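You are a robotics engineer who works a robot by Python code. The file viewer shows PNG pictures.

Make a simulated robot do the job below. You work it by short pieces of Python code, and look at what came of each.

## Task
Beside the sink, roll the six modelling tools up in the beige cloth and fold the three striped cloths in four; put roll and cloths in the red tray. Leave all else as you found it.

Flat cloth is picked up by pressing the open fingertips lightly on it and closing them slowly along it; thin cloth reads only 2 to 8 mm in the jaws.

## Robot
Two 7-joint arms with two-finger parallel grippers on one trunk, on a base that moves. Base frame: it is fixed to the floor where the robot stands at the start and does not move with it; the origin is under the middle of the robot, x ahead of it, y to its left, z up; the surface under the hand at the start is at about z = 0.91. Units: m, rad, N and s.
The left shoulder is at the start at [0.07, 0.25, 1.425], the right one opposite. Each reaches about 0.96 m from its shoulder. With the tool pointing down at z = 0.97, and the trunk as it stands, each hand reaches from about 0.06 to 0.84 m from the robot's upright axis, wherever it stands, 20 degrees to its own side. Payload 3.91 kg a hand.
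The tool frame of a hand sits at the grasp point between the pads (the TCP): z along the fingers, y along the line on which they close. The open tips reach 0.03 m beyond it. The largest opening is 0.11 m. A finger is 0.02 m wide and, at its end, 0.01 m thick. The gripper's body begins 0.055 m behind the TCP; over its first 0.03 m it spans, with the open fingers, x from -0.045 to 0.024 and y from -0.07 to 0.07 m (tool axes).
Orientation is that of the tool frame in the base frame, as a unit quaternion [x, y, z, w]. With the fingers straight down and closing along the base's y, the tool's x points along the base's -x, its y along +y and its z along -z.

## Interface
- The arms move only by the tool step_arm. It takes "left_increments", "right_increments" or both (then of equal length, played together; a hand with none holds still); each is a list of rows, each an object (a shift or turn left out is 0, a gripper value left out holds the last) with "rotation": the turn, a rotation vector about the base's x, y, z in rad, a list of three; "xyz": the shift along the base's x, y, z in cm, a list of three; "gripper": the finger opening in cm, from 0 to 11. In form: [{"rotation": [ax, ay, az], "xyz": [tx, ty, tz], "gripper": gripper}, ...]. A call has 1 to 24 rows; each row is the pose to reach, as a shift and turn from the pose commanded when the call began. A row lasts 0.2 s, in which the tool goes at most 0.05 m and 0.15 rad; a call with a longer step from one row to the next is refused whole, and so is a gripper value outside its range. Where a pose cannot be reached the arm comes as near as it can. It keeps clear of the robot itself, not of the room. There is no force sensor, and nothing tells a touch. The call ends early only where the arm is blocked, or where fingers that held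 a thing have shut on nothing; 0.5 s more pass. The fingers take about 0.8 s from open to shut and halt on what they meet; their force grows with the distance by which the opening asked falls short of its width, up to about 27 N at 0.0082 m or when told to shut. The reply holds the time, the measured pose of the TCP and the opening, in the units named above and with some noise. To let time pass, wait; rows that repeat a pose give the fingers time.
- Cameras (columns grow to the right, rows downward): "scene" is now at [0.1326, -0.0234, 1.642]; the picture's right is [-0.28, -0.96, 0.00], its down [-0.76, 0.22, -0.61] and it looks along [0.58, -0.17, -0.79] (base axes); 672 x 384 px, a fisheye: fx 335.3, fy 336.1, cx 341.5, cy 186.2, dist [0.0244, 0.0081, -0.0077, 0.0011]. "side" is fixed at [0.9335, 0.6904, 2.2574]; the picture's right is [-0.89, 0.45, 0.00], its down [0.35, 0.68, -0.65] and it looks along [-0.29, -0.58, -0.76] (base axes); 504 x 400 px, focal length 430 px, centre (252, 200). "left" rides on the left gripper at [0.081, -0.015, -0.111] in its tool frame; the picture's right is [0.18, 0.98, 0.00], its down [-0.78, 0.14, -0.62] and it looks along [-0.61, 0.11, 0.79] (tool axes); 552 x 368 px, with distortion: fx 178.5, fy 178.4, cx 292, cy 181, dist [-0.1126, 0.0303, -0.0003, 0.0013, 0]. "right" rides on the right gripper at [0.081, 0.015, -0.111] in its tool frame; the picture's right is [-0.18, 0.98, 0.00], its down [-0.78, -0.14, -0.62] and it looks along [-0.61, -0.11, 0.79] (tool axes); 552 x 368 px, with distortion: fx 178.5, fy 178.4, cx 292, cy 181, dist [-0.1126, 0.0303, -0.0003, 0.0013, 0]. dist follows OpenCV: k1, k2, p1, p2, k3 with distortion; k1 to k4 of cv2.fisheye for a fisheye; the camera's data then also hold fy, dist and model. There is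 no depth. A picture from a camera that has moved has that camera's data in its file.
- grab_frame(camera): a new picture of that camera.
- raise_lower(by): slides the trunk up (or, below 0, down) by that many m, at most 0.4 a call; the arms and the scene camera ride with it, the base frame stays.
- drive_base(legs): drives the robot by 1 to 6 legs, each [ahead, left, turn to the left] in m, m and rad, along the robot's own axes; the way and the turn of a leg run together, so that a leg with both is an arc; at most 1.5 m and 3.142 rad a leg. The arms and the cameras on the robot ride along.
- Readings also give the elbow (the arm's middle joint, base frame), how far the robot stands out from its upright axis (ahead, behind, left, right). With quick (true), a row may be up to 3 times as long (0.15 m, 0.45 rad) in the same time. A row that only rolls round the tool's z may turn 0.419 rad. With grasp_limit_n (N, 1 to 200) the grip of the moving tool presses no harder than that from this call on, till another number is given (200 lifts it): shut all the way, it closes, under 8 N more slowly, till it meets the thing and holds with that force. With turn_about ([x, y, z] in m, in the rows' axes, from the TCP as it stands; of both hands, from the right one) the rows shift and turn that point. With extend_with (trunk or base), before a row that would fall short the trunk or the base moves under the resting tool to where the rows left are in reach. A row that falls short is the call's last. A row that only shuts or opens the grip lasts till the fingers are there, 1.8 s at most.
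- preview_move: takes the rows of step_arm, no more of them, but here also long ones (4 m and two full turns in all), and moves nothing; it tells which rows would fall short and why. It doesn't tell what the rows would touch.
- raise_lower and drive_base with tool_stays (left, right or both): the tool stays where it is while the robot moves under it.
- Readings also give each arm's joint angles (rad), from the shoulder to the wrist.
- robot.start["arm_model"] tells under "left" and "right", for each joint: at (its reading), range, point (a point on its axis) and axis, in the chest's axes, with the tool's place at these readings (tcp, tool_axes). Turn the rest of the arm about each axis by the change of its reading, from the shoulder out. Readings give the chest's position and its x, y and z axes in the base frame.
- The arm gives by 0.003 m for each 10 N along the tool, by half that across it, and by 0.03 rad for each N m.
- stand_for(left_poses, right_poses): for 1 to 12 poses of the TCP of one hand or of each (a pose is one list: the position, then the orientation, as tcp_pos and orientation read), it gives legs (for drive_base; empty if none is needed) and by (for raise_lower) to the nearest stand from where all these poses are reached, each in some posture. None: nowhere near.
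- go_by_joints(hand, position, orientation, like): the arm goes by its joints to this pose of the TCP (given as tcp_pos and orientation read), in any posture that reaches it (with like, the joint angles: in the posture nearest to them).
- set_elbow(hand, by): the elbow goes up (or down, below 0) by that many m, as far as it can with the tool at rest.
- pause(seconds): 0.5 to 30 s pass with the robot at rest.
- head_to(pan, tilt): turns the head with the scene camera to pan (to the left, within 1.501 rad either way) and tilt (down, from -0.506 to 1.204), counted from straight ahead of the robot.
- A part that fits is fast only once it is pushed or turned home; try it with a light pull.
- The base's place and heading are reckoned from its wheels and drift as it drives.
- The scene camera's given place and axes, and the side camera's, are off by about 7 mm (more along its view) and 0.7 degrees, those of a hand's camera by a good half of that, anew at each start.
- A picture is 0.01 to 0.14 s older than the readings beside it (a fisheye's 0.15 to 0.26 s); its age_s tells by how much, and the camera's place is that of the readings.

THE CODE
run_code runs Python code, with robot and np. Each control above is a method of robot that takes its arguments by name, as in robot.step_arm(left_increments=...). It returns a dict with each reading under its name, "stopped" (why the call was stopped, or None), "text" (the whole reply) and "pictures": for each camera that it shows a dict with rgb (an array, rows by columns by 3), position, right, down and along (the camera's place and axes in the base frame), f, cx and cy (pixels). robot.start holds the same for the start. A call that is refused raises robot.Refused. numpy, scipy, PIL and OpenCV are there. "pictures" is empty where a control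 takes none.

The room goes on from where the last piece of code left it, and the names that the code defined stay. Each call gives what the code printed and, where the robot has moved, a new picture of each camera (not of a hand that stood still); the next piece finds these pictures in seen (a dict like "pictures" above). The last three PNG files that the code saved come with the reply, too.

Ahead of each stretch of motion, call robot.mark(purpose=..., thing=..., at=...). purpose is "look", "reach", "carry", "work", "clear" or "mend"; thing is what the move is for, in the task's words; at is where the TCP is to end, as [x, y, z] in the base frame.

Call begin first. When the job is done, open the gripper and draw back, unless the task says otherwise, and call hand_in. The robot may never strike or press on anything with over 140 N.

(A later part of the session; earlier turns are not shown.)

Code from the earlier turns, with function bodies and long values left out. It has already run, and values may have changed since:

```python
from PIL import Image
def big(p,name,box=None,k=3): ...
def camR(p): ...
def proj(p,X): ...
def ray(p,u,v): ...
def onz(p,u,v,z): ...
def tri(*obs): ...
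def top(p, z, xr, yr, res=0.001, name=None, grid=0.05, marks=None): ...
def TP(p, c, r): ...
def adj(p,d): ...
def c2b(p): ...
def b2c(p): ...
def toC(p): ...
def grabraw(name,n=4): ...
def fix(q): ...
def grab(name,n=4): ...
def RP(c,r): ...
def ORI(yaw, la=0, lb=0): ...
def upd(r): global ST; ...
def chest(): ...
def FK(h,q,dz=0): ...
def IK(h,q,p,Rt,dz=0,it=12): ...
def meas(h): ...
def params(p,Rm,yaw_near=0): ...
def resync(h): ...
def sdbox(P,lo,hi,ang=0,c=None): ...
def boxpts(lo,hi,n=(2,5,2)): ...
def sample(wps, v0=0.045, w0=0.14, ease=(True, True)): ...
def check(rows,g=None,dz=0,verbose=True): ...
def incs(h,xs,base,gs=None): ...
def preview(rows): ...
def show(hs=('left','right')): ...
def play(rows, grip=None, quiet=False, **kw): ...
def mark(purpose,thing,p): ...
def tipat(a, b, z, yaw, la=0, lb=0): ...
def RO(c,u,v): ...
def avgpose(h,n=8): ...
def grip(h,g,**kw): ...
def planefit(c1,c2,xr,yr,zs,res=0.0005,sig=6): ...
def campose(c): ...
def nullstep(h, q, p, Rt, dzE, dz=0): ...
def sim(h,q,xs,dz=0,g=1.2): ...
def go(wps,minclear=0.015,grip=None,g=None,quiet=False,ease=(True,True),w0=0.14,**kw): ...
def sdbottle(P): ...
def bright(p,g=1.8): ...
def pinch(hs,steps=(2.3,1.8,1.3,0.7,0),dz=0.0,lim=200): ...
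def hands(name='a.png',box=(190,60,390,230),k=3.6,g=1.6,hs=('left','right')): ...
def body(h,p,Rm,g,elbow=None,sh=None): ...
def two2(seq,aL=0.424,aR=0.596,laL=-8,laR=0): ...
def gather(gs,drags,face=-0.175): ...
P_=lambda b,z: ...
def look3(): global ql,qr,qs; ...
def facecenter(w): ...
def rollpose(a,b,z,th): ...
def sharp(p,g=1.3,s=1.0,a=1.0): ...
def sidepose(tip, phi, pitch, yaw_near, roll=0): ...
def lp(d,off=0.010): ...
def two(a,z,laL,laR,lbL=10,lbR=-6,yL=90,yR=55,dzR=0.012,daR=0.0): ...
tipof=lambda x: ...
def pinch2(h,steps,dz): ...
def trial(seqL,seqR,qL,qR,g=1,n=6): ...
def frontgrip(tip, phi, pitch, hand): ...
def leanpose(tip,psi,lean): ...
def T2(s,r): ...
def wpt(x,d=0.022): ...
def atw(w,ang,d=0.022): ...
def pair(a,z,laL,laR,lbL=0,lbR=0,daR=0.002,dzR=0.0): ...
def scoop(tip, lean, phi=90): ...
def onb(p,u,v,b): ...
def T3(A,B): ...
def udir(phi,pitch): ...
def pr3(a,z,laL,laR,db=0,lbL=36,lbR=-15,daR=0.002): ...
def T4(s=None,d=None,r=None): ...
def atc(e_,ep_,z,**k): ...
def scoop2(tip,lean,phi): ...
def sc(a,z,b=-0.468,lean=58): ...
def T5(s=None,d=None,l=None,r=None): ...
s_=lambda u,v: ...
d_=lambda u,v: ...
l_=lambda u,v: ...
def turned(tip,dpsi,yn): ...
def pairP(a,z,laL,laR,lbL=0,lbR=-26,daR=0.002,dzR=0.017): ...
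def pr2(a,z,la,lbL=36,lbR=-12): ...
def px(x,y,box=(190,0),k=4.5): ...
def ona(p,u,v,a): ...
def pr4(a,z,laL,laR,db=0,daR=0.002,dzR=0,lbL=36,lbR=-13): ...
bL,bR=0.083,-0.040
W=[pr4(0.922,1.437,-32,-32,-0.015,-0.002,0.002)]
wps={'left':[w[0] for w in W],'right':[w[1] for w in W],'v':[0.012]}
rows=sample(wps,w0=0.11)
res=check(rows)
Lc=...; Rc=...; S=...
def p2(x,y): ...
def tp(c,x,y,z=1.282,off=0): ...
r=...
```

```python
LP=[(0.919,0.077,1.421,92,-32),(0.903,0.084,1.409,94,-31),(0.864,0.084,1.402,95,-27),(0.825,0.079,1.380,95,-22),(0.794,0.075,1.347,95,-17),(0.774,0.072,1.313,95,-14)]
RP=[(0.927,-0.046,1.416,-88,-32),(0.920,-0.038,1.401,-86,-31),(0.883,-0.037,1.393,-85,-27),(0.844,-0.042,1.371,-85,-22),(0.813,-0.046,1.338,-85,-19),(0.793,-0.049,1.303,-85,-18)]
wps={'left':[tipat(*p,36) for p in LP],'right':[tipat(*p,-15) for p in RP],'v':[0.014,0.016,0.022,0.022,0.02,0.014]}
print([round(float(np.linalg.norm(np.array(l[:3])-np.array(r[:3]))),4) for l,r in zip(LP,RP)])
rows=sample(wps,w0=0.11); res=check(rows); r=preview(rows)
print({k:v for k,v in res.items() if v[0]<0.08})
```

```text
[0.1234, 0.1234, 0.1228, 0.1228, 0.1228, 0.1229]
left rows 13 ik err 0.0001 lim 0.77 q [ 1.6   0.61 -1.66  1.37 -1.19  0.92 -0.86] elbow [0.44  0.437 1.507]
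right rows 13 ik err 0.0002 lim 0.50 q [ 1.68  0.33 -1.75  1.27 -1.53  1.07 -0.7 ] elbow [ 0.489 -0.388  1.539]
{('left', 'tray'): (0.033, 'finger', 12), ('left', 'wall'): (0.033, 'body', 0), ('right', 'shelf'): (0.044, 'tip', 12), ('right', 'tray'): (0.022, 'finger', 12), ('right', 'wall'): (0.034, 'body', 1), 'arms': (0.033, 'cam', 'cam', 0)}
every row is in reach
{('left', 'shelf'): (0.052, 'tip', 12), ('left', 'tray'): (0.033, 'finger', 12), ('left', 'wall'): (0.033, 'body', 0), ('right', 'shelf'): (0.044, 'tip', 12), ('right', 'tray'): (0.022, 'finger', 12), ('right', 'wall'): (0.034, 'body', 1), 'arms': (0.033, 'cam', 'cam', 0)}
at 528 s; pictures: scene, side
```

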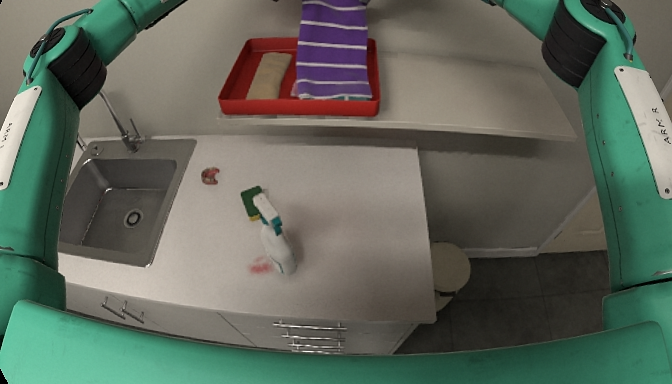

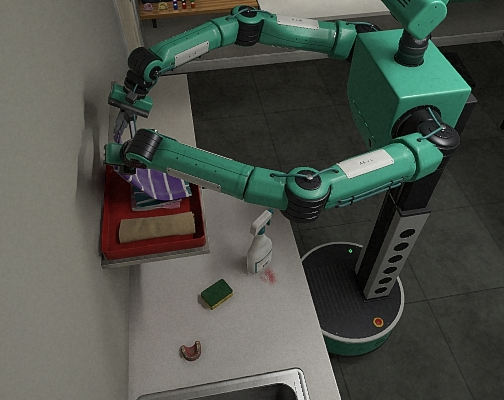

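```python
mark('work','purple striped cloth',wps['left'][-1])
play(rows)
S=grab('scene'); Sd=grab('side'); Lc=grab('left'); Rc=grab('right')
big(S,'a.png',(190,0,460,200),4.5)
hands('b.png',box=(130,20,460,260),k=2.4,g=1.4)
Image.fromarray(np.hstack([top(bright(c,1.4),1.29,(0.68,1.0),(-0.12,0.27),0.0005) for c in (Lc,Rc)])).save('c.png')
```

```text
left at [0.7669 0.0898 1.3372] [ 95.  -14.1  36.2] err mm [-0.3  0.4  0.8] w 0.0026 elbow [0.434 0.44  1.512] q [ 1.61  0.62 -1.66  1.4  -1.19  0.9  -0.85]
right at [ 0.782  -0.0581  1.3307] [-85.4 -18.1 -15. ] err mm [-1.8 -1.5  0.2] w 0.0026 elbow [ 0.484 -0.394  1.546] q [ 1.7   0.34 -1.76  1.3  -1.53  1.06 -0.67]
t 531.3 chest z 1.501
at 531 s; pictures: scene, right, left, side, a.png, b.png, c.png
```

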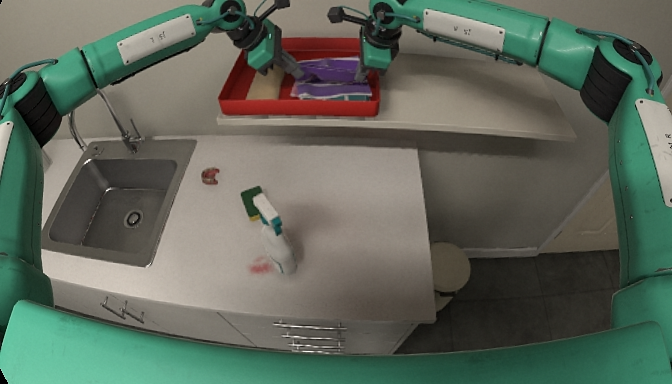

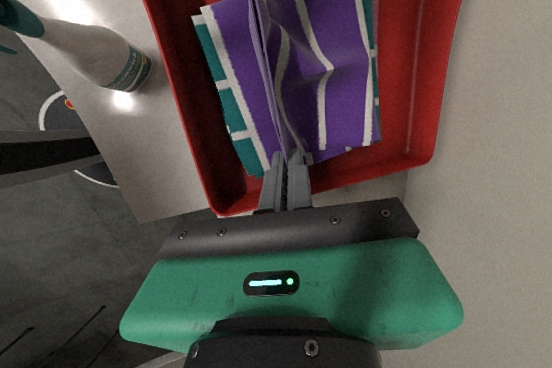

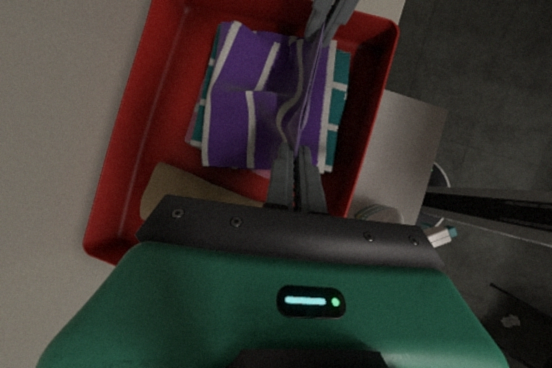

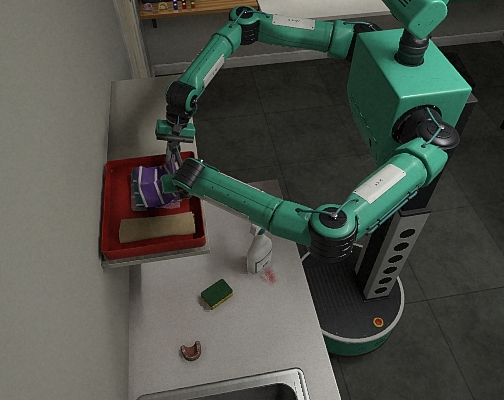

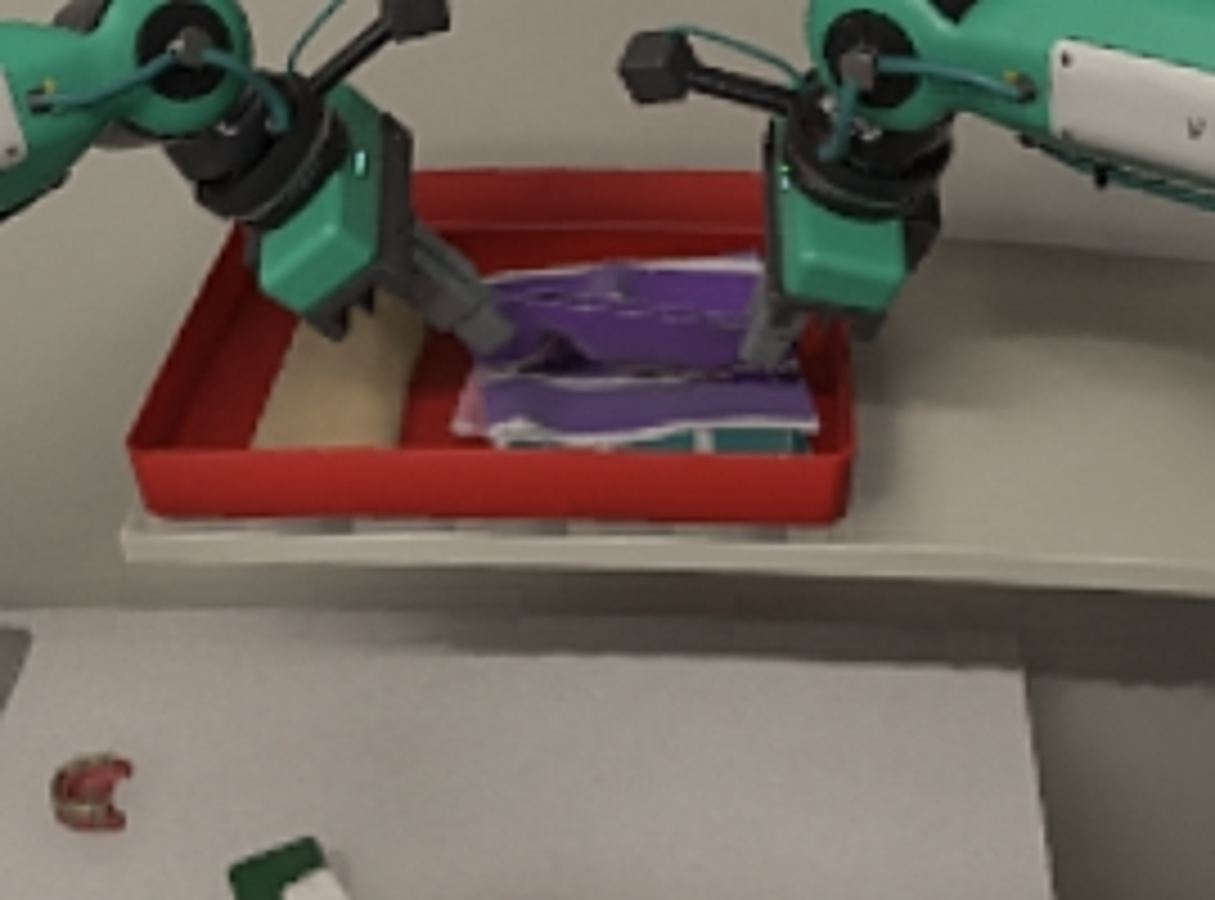

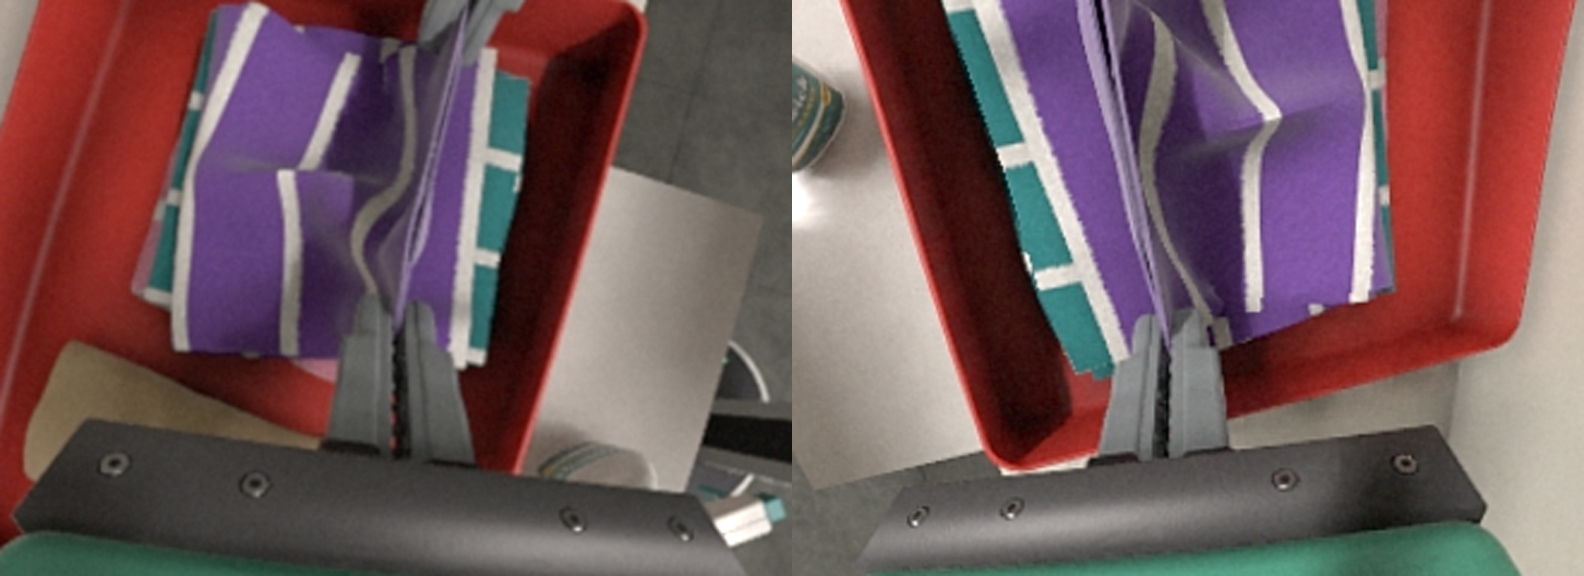

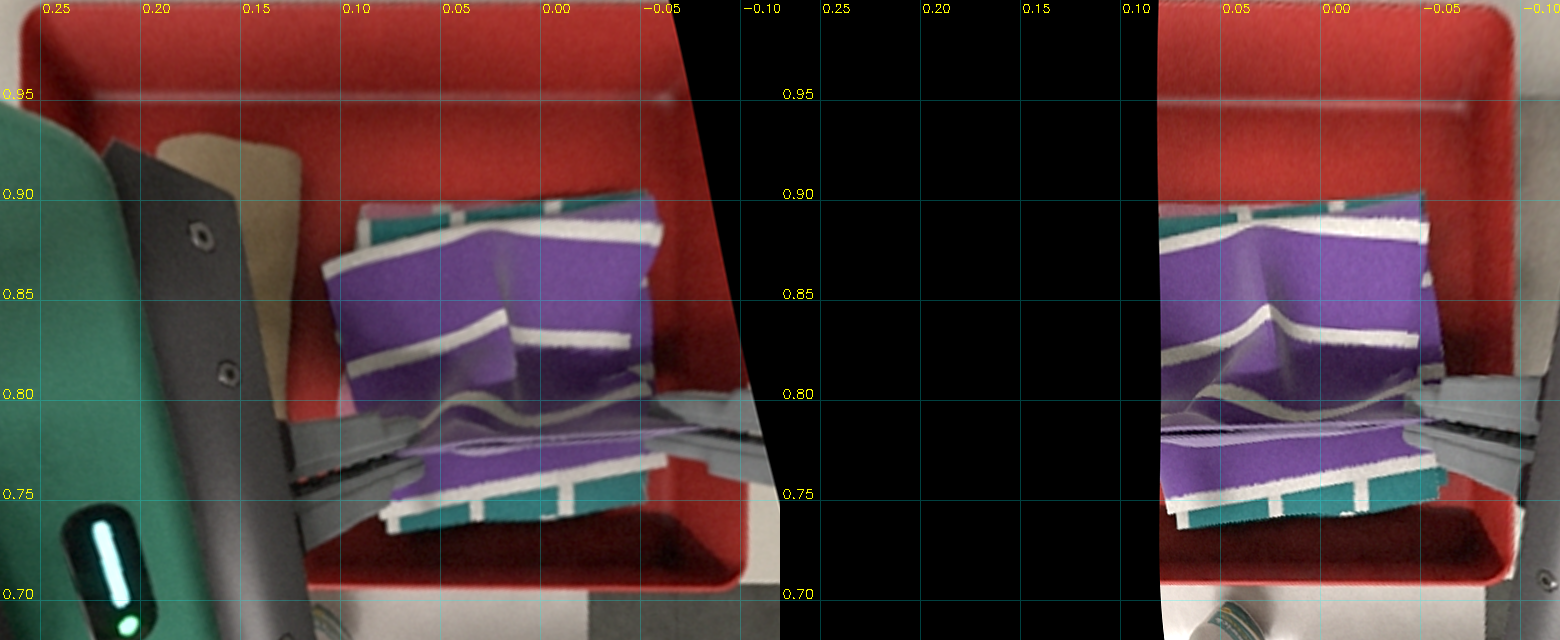

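```python
Lc=grab('left',8); Rc=grab('right',8)
big(sharp(Lc,1.5),'a.png',(185,10,365,190),6)
big(sharp(Rc,1.4),'b.png',(200,0,400,190),5.5)
big(sharp(grab('side',8),1.4),'c.png',(110,140,220,230),10)
print(Lc['position'],Rc['position'])
```

```text
[0.75663403 0.09428982 1.47227871] [ 0.75476528 -0.00425178  1.45744994]
at 531 s; pictures: a.png, b.png, c.png
```

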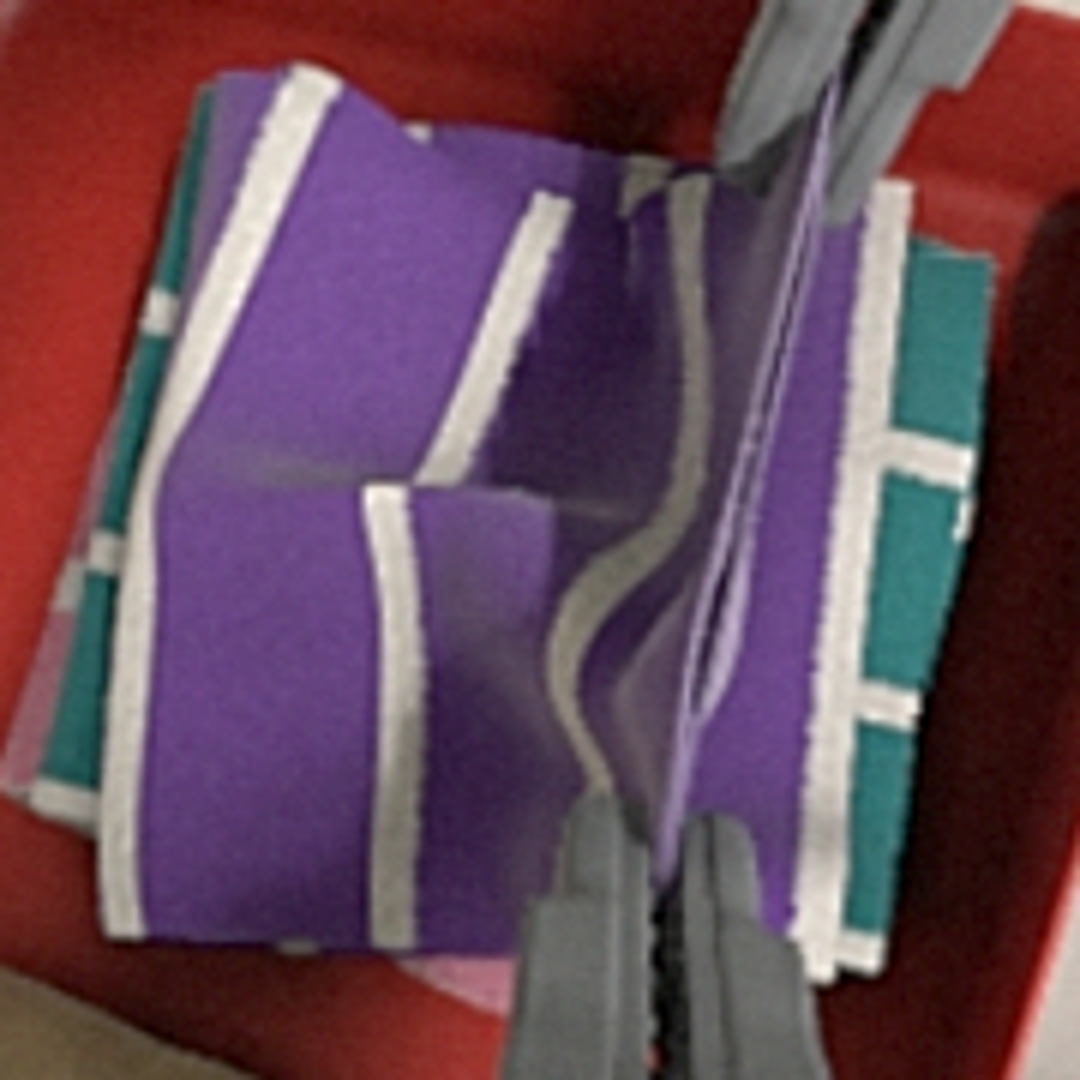

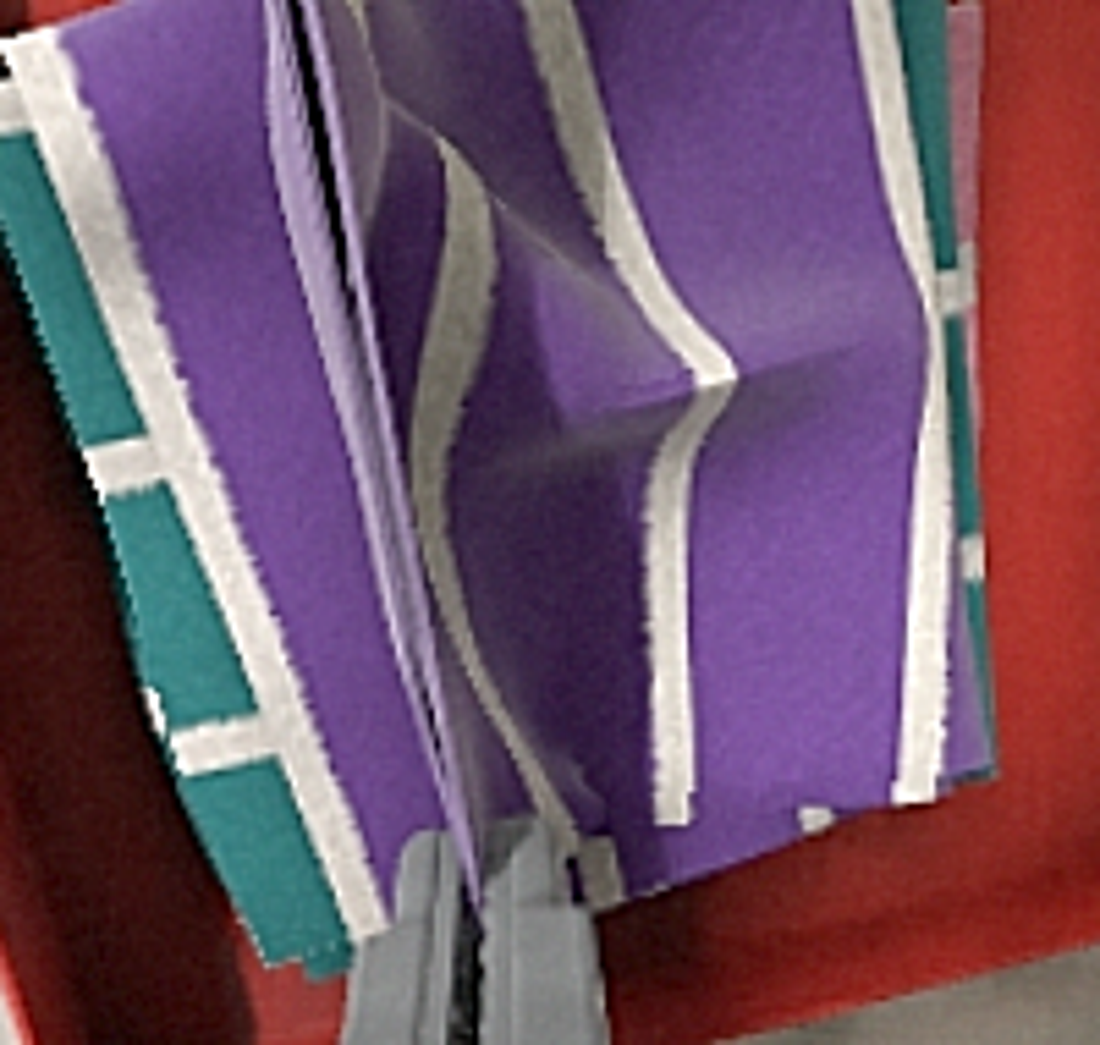

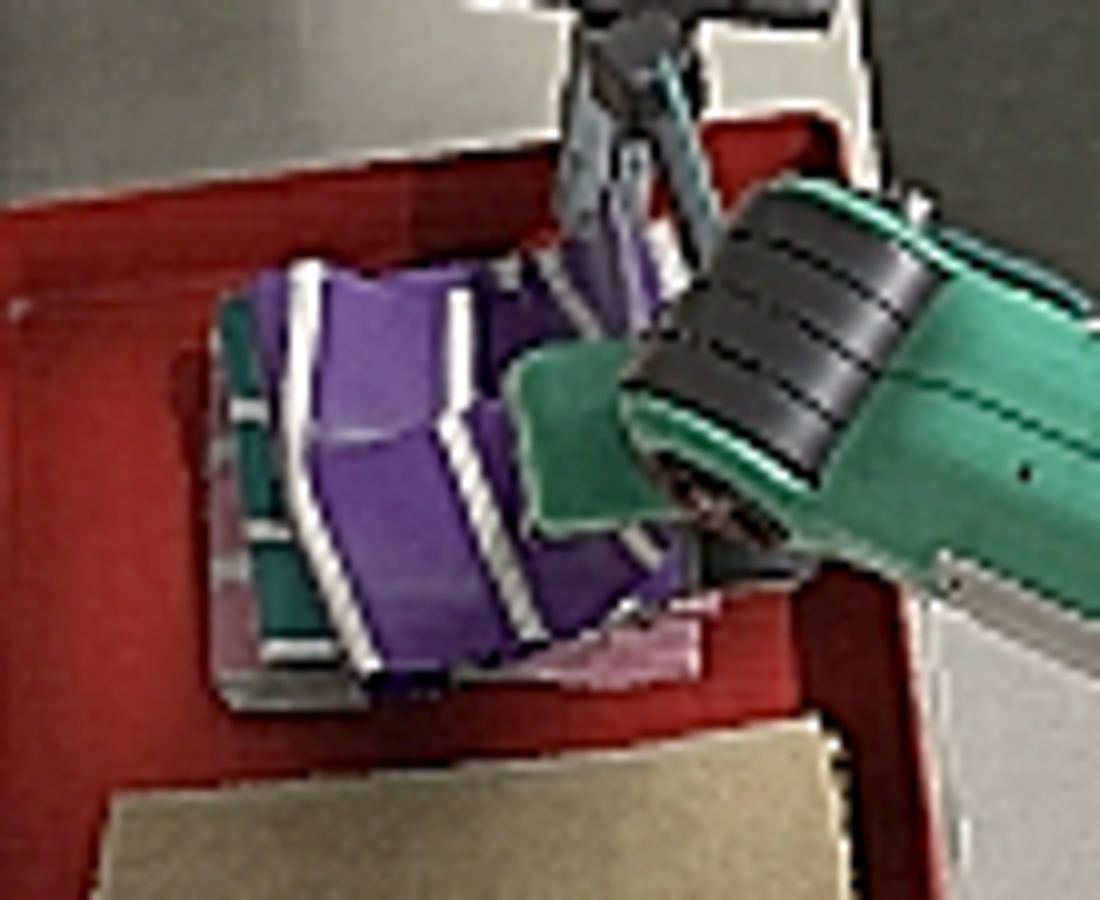

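```python
LP=[(0.795,0.075,1.347,95,-17,36),(0.835,0.080,1.378,95,-22,37),(0.870,0.084,1.390,95,-26,37),(0.836,0.080,1.367,95,-22,37),(0.806,0.076,1.340,95,-17,37),(0.789,0.074,1.313,95,-14,37)]
RP=[(0.814,-0.047,1.338,-85,-19,-12),(0.854,-0.0435,1.369,-85,-23,-8),(0.889,-0.0405,1.381,-85,-27,-6),(0.856,-0.0445,1.358,-85,-23,-6),(0.827,-0.0485,1.331,-85,-20,-6),(0.810,-0.0505,1.304,-85,-18,-6)]
wps={'left':[tipat(*p) for p in LP],'right':[tipat(*p) for p in RP],'v':[0.022,0.025,0.02,0.02,0.02,0.014]}
print([round(float(np.linalg.norm(np.array(l[:3])-np.array(r[:3]))),4) for l,r in zip(LP,RP)])
rows=sample(wps,w0=0.11); res=check(rows); r=preview(rows); print(rows['k'].round(2))
```

```text
[0.1238, 0.1253, 0.1263, 0.1264, 0.1266, 0.1266]
left rows 13 ik err 0.0002 lim 0.91 q [ 1.58  0.59 -1.64  1.3  -1.15  0.93 -0.92] elbow [0.445 0.429 1.503]
right rows 13 ik err 0.0001 lim 0.50 q [ 1.72  0.23 -1.81  1.14 -1.55  1.17 -0.72] elbow [ 0.496 -0.347  1.554]
{('left', 'tray'): (0.037, 'finger', 0), ('right', 'shelf'): (0.047, 'tip', 12), ('right', 'tray'): (0.022, 'tip', 12), 'arms': (0.024, 'cam', 'cam', 6)}
every row is in reach
[0.28 0.78 1.29 1.76 2.26 2.72 3.5  3.89 4.37 4.88 5.32 5.73 6.  ]
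at 531 s; pictures: scene, side
```

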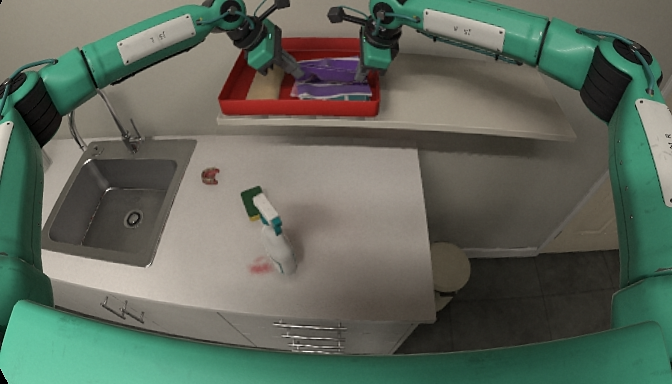

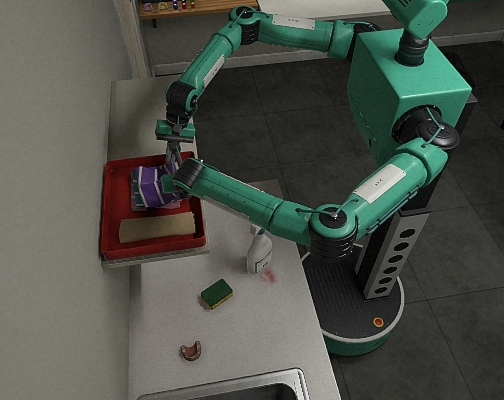

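```python
up={'left':wps['left'][:3],'right':wps['right'][:3],'v':[0.022,0.025,0.02]}
rows=sample(up,w0=0.11)
mark('mend','purple striped cloth',up['left'][-1])
play(rows)
S=grab('scene'); Sd=grab('side'); Lc=grab('left'); Rc=grab('right')
big(S,'a.png',(190,0,460,200),4.5)
hands('b.png',box=(130,20,460,260),k=2.4,g=1.4)
big(sharp(Sd,1.4),'c.png',(100,130,220,230),9)
```

```text
left at [0.8573 0.102  1.4119] [ 94.8 -25.8  37.2] err mm [-0.5  0.5  0.8] w 0.0026 elbow [0.455 0.403 1.527] q [ 1.64  0.52 -1.57  1.12 -1.2   0.9  -1.  ]
right at [ 0.8732 -0.0441  1.4079] [-85.1 -27.2  -5.6] err mm [-2.2 -0.5  0.3] w 0.0026 elbow [ 0.495 -0.303  1.577] q [ 1.77  0.11 -1.77  0.88 -1.58  1.15 -0.84]
t 533.2 chest z 1.5008
at 533 s; pictures: scene, right, left, side, a.png, b.png, c.png
```

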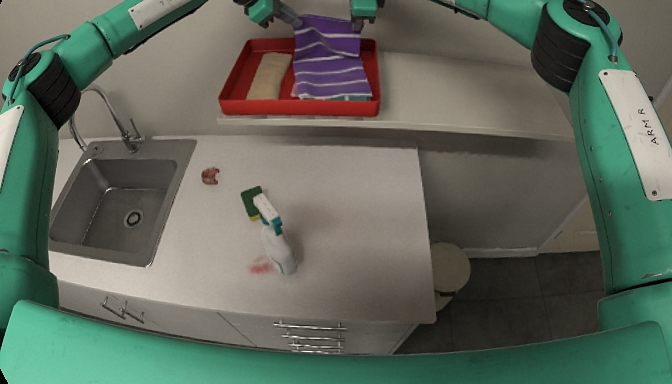

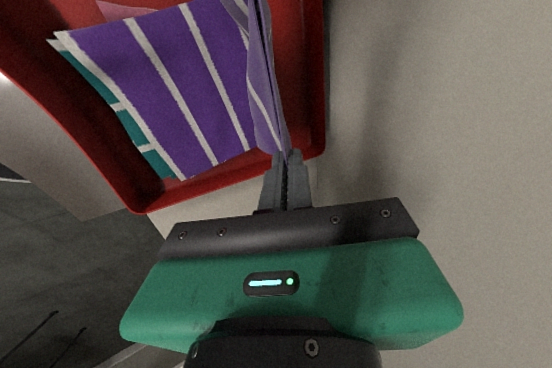

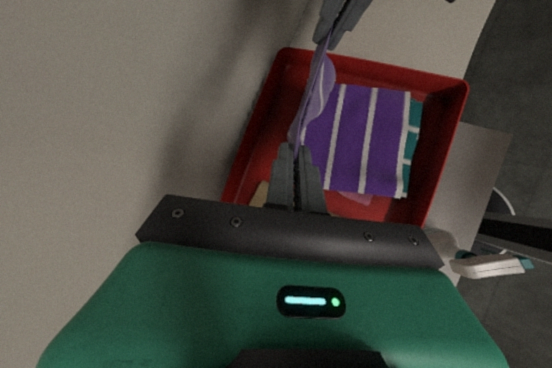

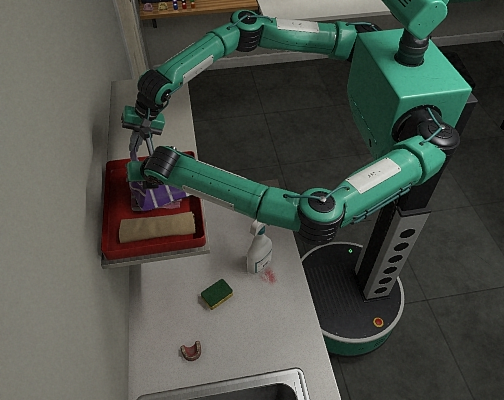

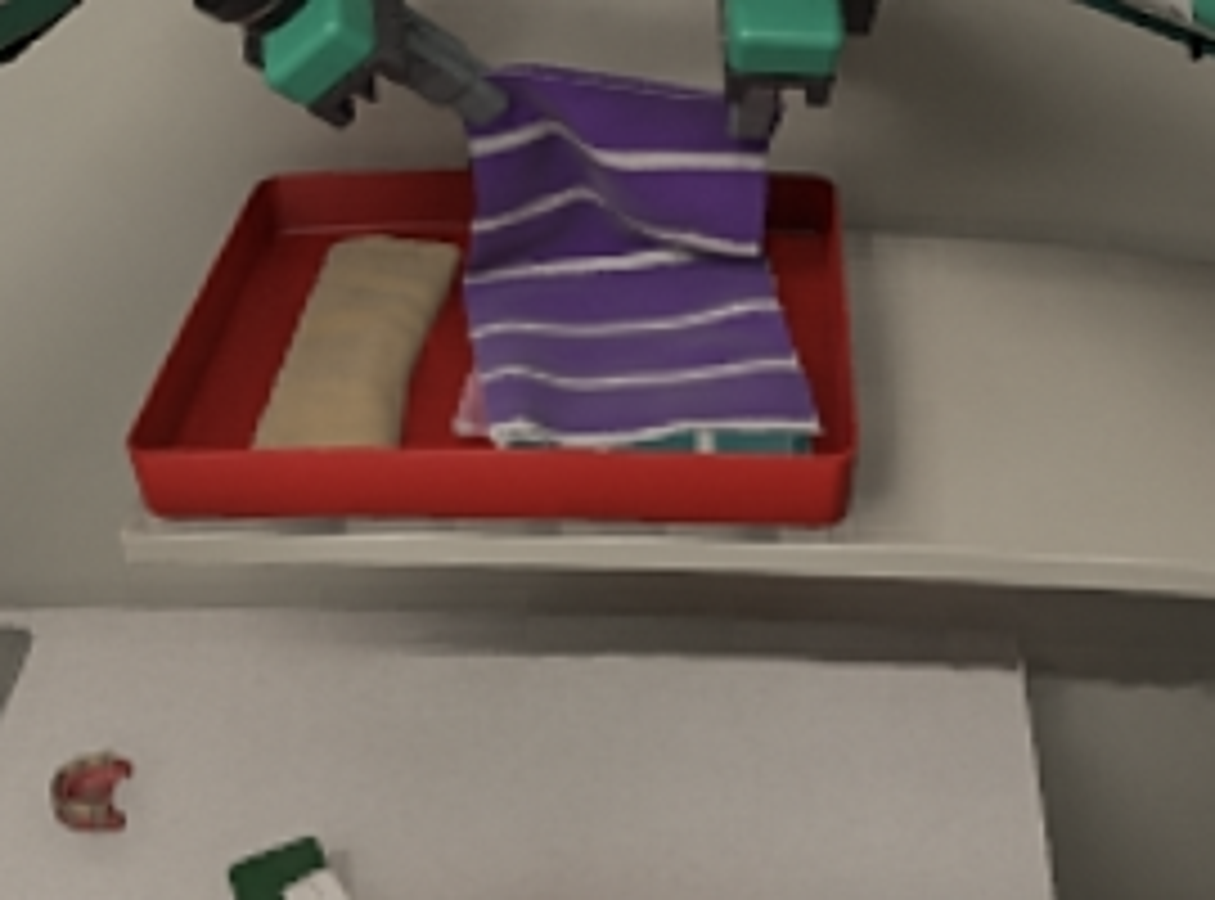

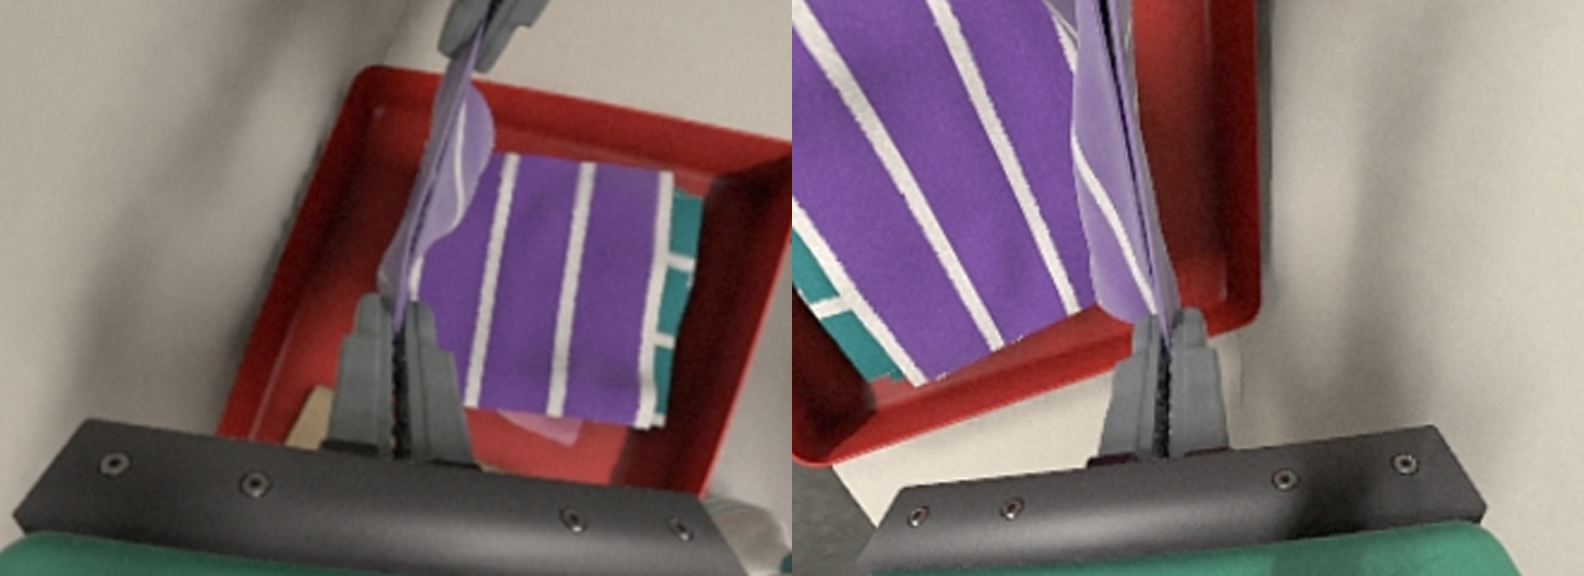

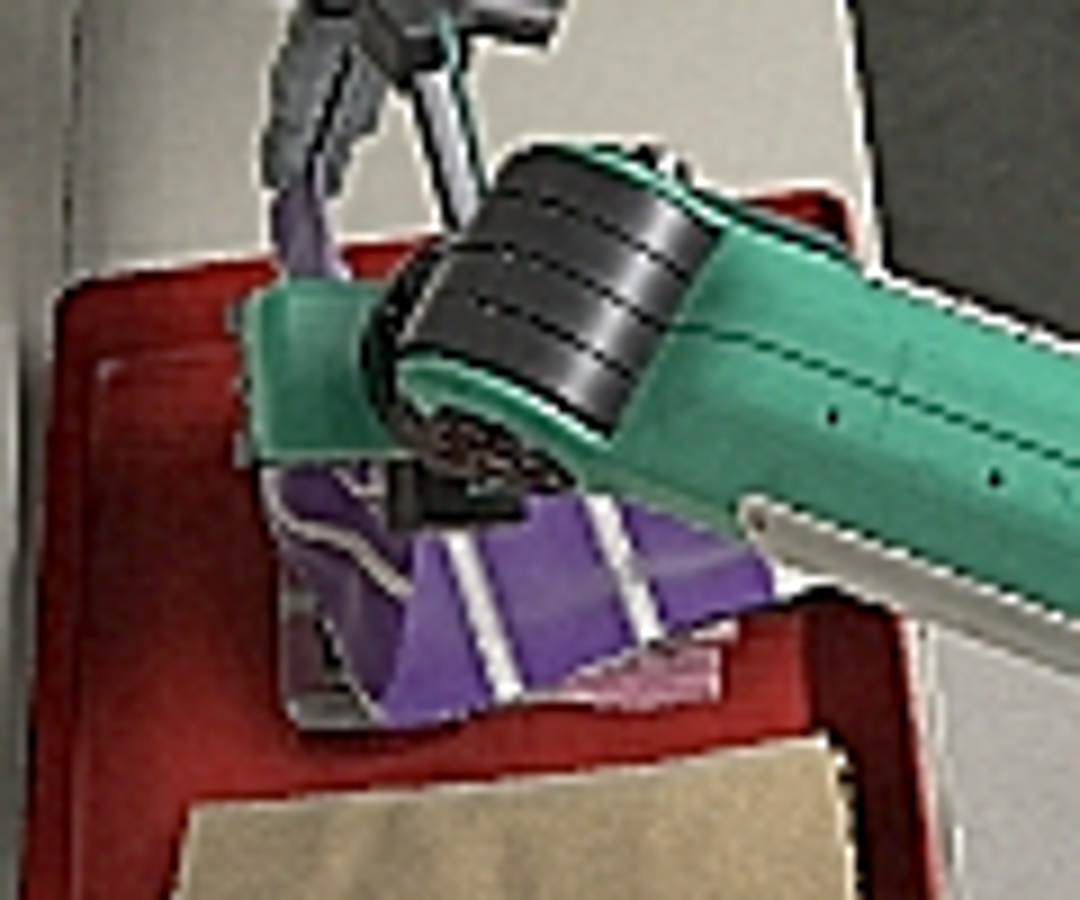

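```python
Image.fromarray(np.hstack([top(bright(c,1.4),1.285,(0.68,1.0),(-0.12,0.27),0.0005) for c in (Lc,Rc)])).save('c.png')
def pb(x,y,i): return (130+(x-792*i+0.5)/2.4-0.5,20+(y+0.5)/2.4-0.5)
def ps(x,y): return (100+(x+0.5)/9-0.5,130+(y+0.5)/9-0.5)
print('s2R',tri((Lc,*pb(512,154,0)),(Rc,*pb(1075,313,1))),tri((Lc,*pb(512,154,0)),(S,*px(779,306))))
print('s1R',tri((Lc,*pb(588,163,0)),(Rc,*pb(997,347,1))),tri((Lc,*pb(588,163,0)),(S,*px(796,365))))
print('endR',tri((Lc,*pb(672,172,0)),(Rc,*pb(918,386,1))),tri((Lc,*pb(672,172,0)),(S,*px(819,432))))
print('s2L',tri((Lc,*pb(470,405,0)),(S,*px(472,333))),tri((Sd,*ps(510,697)),(S,*px(472,333))))
print('s1L',tri((Lc,*pb(553,416,0)),(S,*px(481,378))),tri((Sd,*ps(650,640)),(S,*px(481,378))))
print('s3L',tri((Sd,*ps(380,718)),(S,*px(465,278))))
for n,(x,y),a in [('u2L',(472,230),0.875),('u1L',(471,148),0.875),('Ltip',(490,110),0.87),('Ltop',(520,65),0.86),('u2R',(760,251),0.875),('u1R',(767,163),0.895),('Rtip',(750,137),0.885),('Rtop',(728,92),0.877)]:
    print(n,ona(S,*px(x,y),a).round(3))
```

```text
s2R (array([ 0.8663, -0.0544,  1.2893]), [0.0006, 0.0006]) (array([ 0.8685, -0.0645,  1.2738]), [0.0001, 0.0001])
s1R (array([ 0.8206, -0.0622,  1.2852]), [0.0004, 0.0004]) (array([ 0.8201, -0.073 ,  1.2686]), [0.0001, 0.0001])
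endR (array([ 0.7723, -0.0733,  1.2784]), [0.0013, 0.0013]) (array([ 0.7683, -0.0834,  1.2644]), [0.0, 0.0])
s2L (array([0.8396, 0.0998, 1.2714]), [0.0016, 0.0016]) (array([0.8349, 0.0985, 1.2733]), [0.0016, 0.0016])
s1L (array([0.7911, 0.0887, 1.276 ]), [0.0021, 0.0021]) (array([0.7878, 0.0867, 1.2778]), [0.001, 0.001])
s3L (array([0.8752, 0.1074, 1.2826]), [0.002, 0.002])
u2L [0.875 0.1   1.315]
u1L [0.875 0.097 1.364]
Ltip [0.87  0.085 1.388]
Ltop [0.86  0.067 1.417]
u2R [ 0.875 -0.053  1.304]
u1R [ 0.895 -0.055  1.347]
Rtip [ 0.885 -0.045  1.367]
Rtop [ 0.877 -0.033  1.396]
at 533 s; pictures: c.png
```

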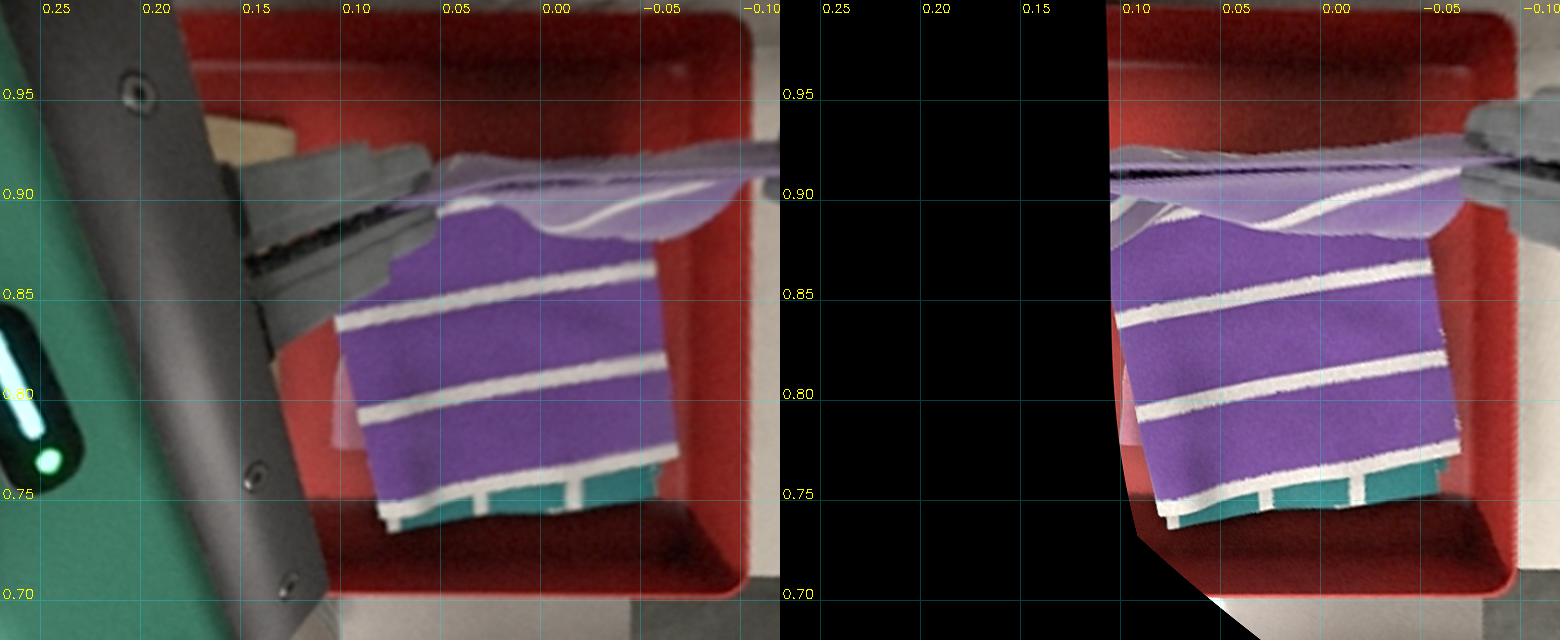

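```python
LP=[(0.866,0.089,1.389,96,-25,36),(0.836,0.084,1.370,97,-22,36),(0.807,0.079,1.341,98,-17,36),(0.790,0.076,1.313,98,-14,36)]
RP=[(0.890,-0.0345,1.401,-84,-27,-7),(0.860,-0.0395,1.380,-83,-23,-7),(0.831,-0.045,1.345,-82,-20,-7),(0.815,-0.048,1.308,-82,-18,-7)]
dn={'left':[tipat(*p) for p in LP],'right':[tipat(*p) for p in RP],'v':[0.014,0.02,0.02,0.014]}
print([round(float(np.linalg.norm(np.array(l[:3])-np.array(r[:3]))),4) for l,r in zip(LP,RP)])
rows=sample(dn,w0=0.11); res=check(rows); r=preview(rows); print(rows['k'].round(2))
if 'every row' in r['text'] and all(v[0]>0.008 for k,v in res.items() if k[1] not in('counter',)):
    mark('work','purple striped cloth',dn['left'][-1])
    play(rows)
    S=grab('scene'); Sd=grab('side'); Lc=grab('left'); Rc=grab('right')
    big(S,'a.png',(190,0,460,200),4.5)
    hands('b.png',box=(130,20,460,260),k=2.4,g=1.4)
    Image.fromarray(np.hstack([top(bright(c,1.4),1.292,(0.68,1.0),(-0.12,0.27),0.0005) for c in (Lc,Rc)])).save('c.png')
```

```text
[0.1264, 0.1262, 0.1264, 0.1266]
left rows 10 ik err 0.0001 lim 0.91 q [ 1.58  0.59 -1.63  1.3  -1.17  0.94 -0.86] elbow [0.446 0.429 1.503]
right rows 10 ik err 0.0002 lim 0.48 q [ 1.71  0.22 -1.78  1.12 -1.55  1.17 -0.79] elbow [ 0.497 -0.346  1.551]
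{('left', 'tray'): (0.043, 'body', 9), ('right', 'tray'): (0.024, 'tip', 9), 'arms': (0.018, 'cam', 'cam', 1)}
every row is in reach
[0.19 0.74 1.54 1.97 2.38 2.79 3.17 3.48 3.8  4.  ]
left at [0.783  0.0934 1.3371] [ 97.8 -13.8  36.3] err mm [-0.2 -0.   0.7] w 0.0026 elbow [0.441 0.431 1.509] q [ 1.6   0.6  -1.65  1.32 -1.15  0.93 -0.86]
right at [ 0.8041 -0.053   1.3371] [-82.4 -18.1  -7. ] err mm [-1.7 -1.4  0.8] w 0.0026 elbow [ 0.493 -0.352  1.557] q [ 1.73  0.24 -1.8   1.16 -1.54  1.17 -0.76]
t 535.9 chest z 1.4988
at 536 s; pictures: scene, right, left, side, a.png, b.png, c.png
```

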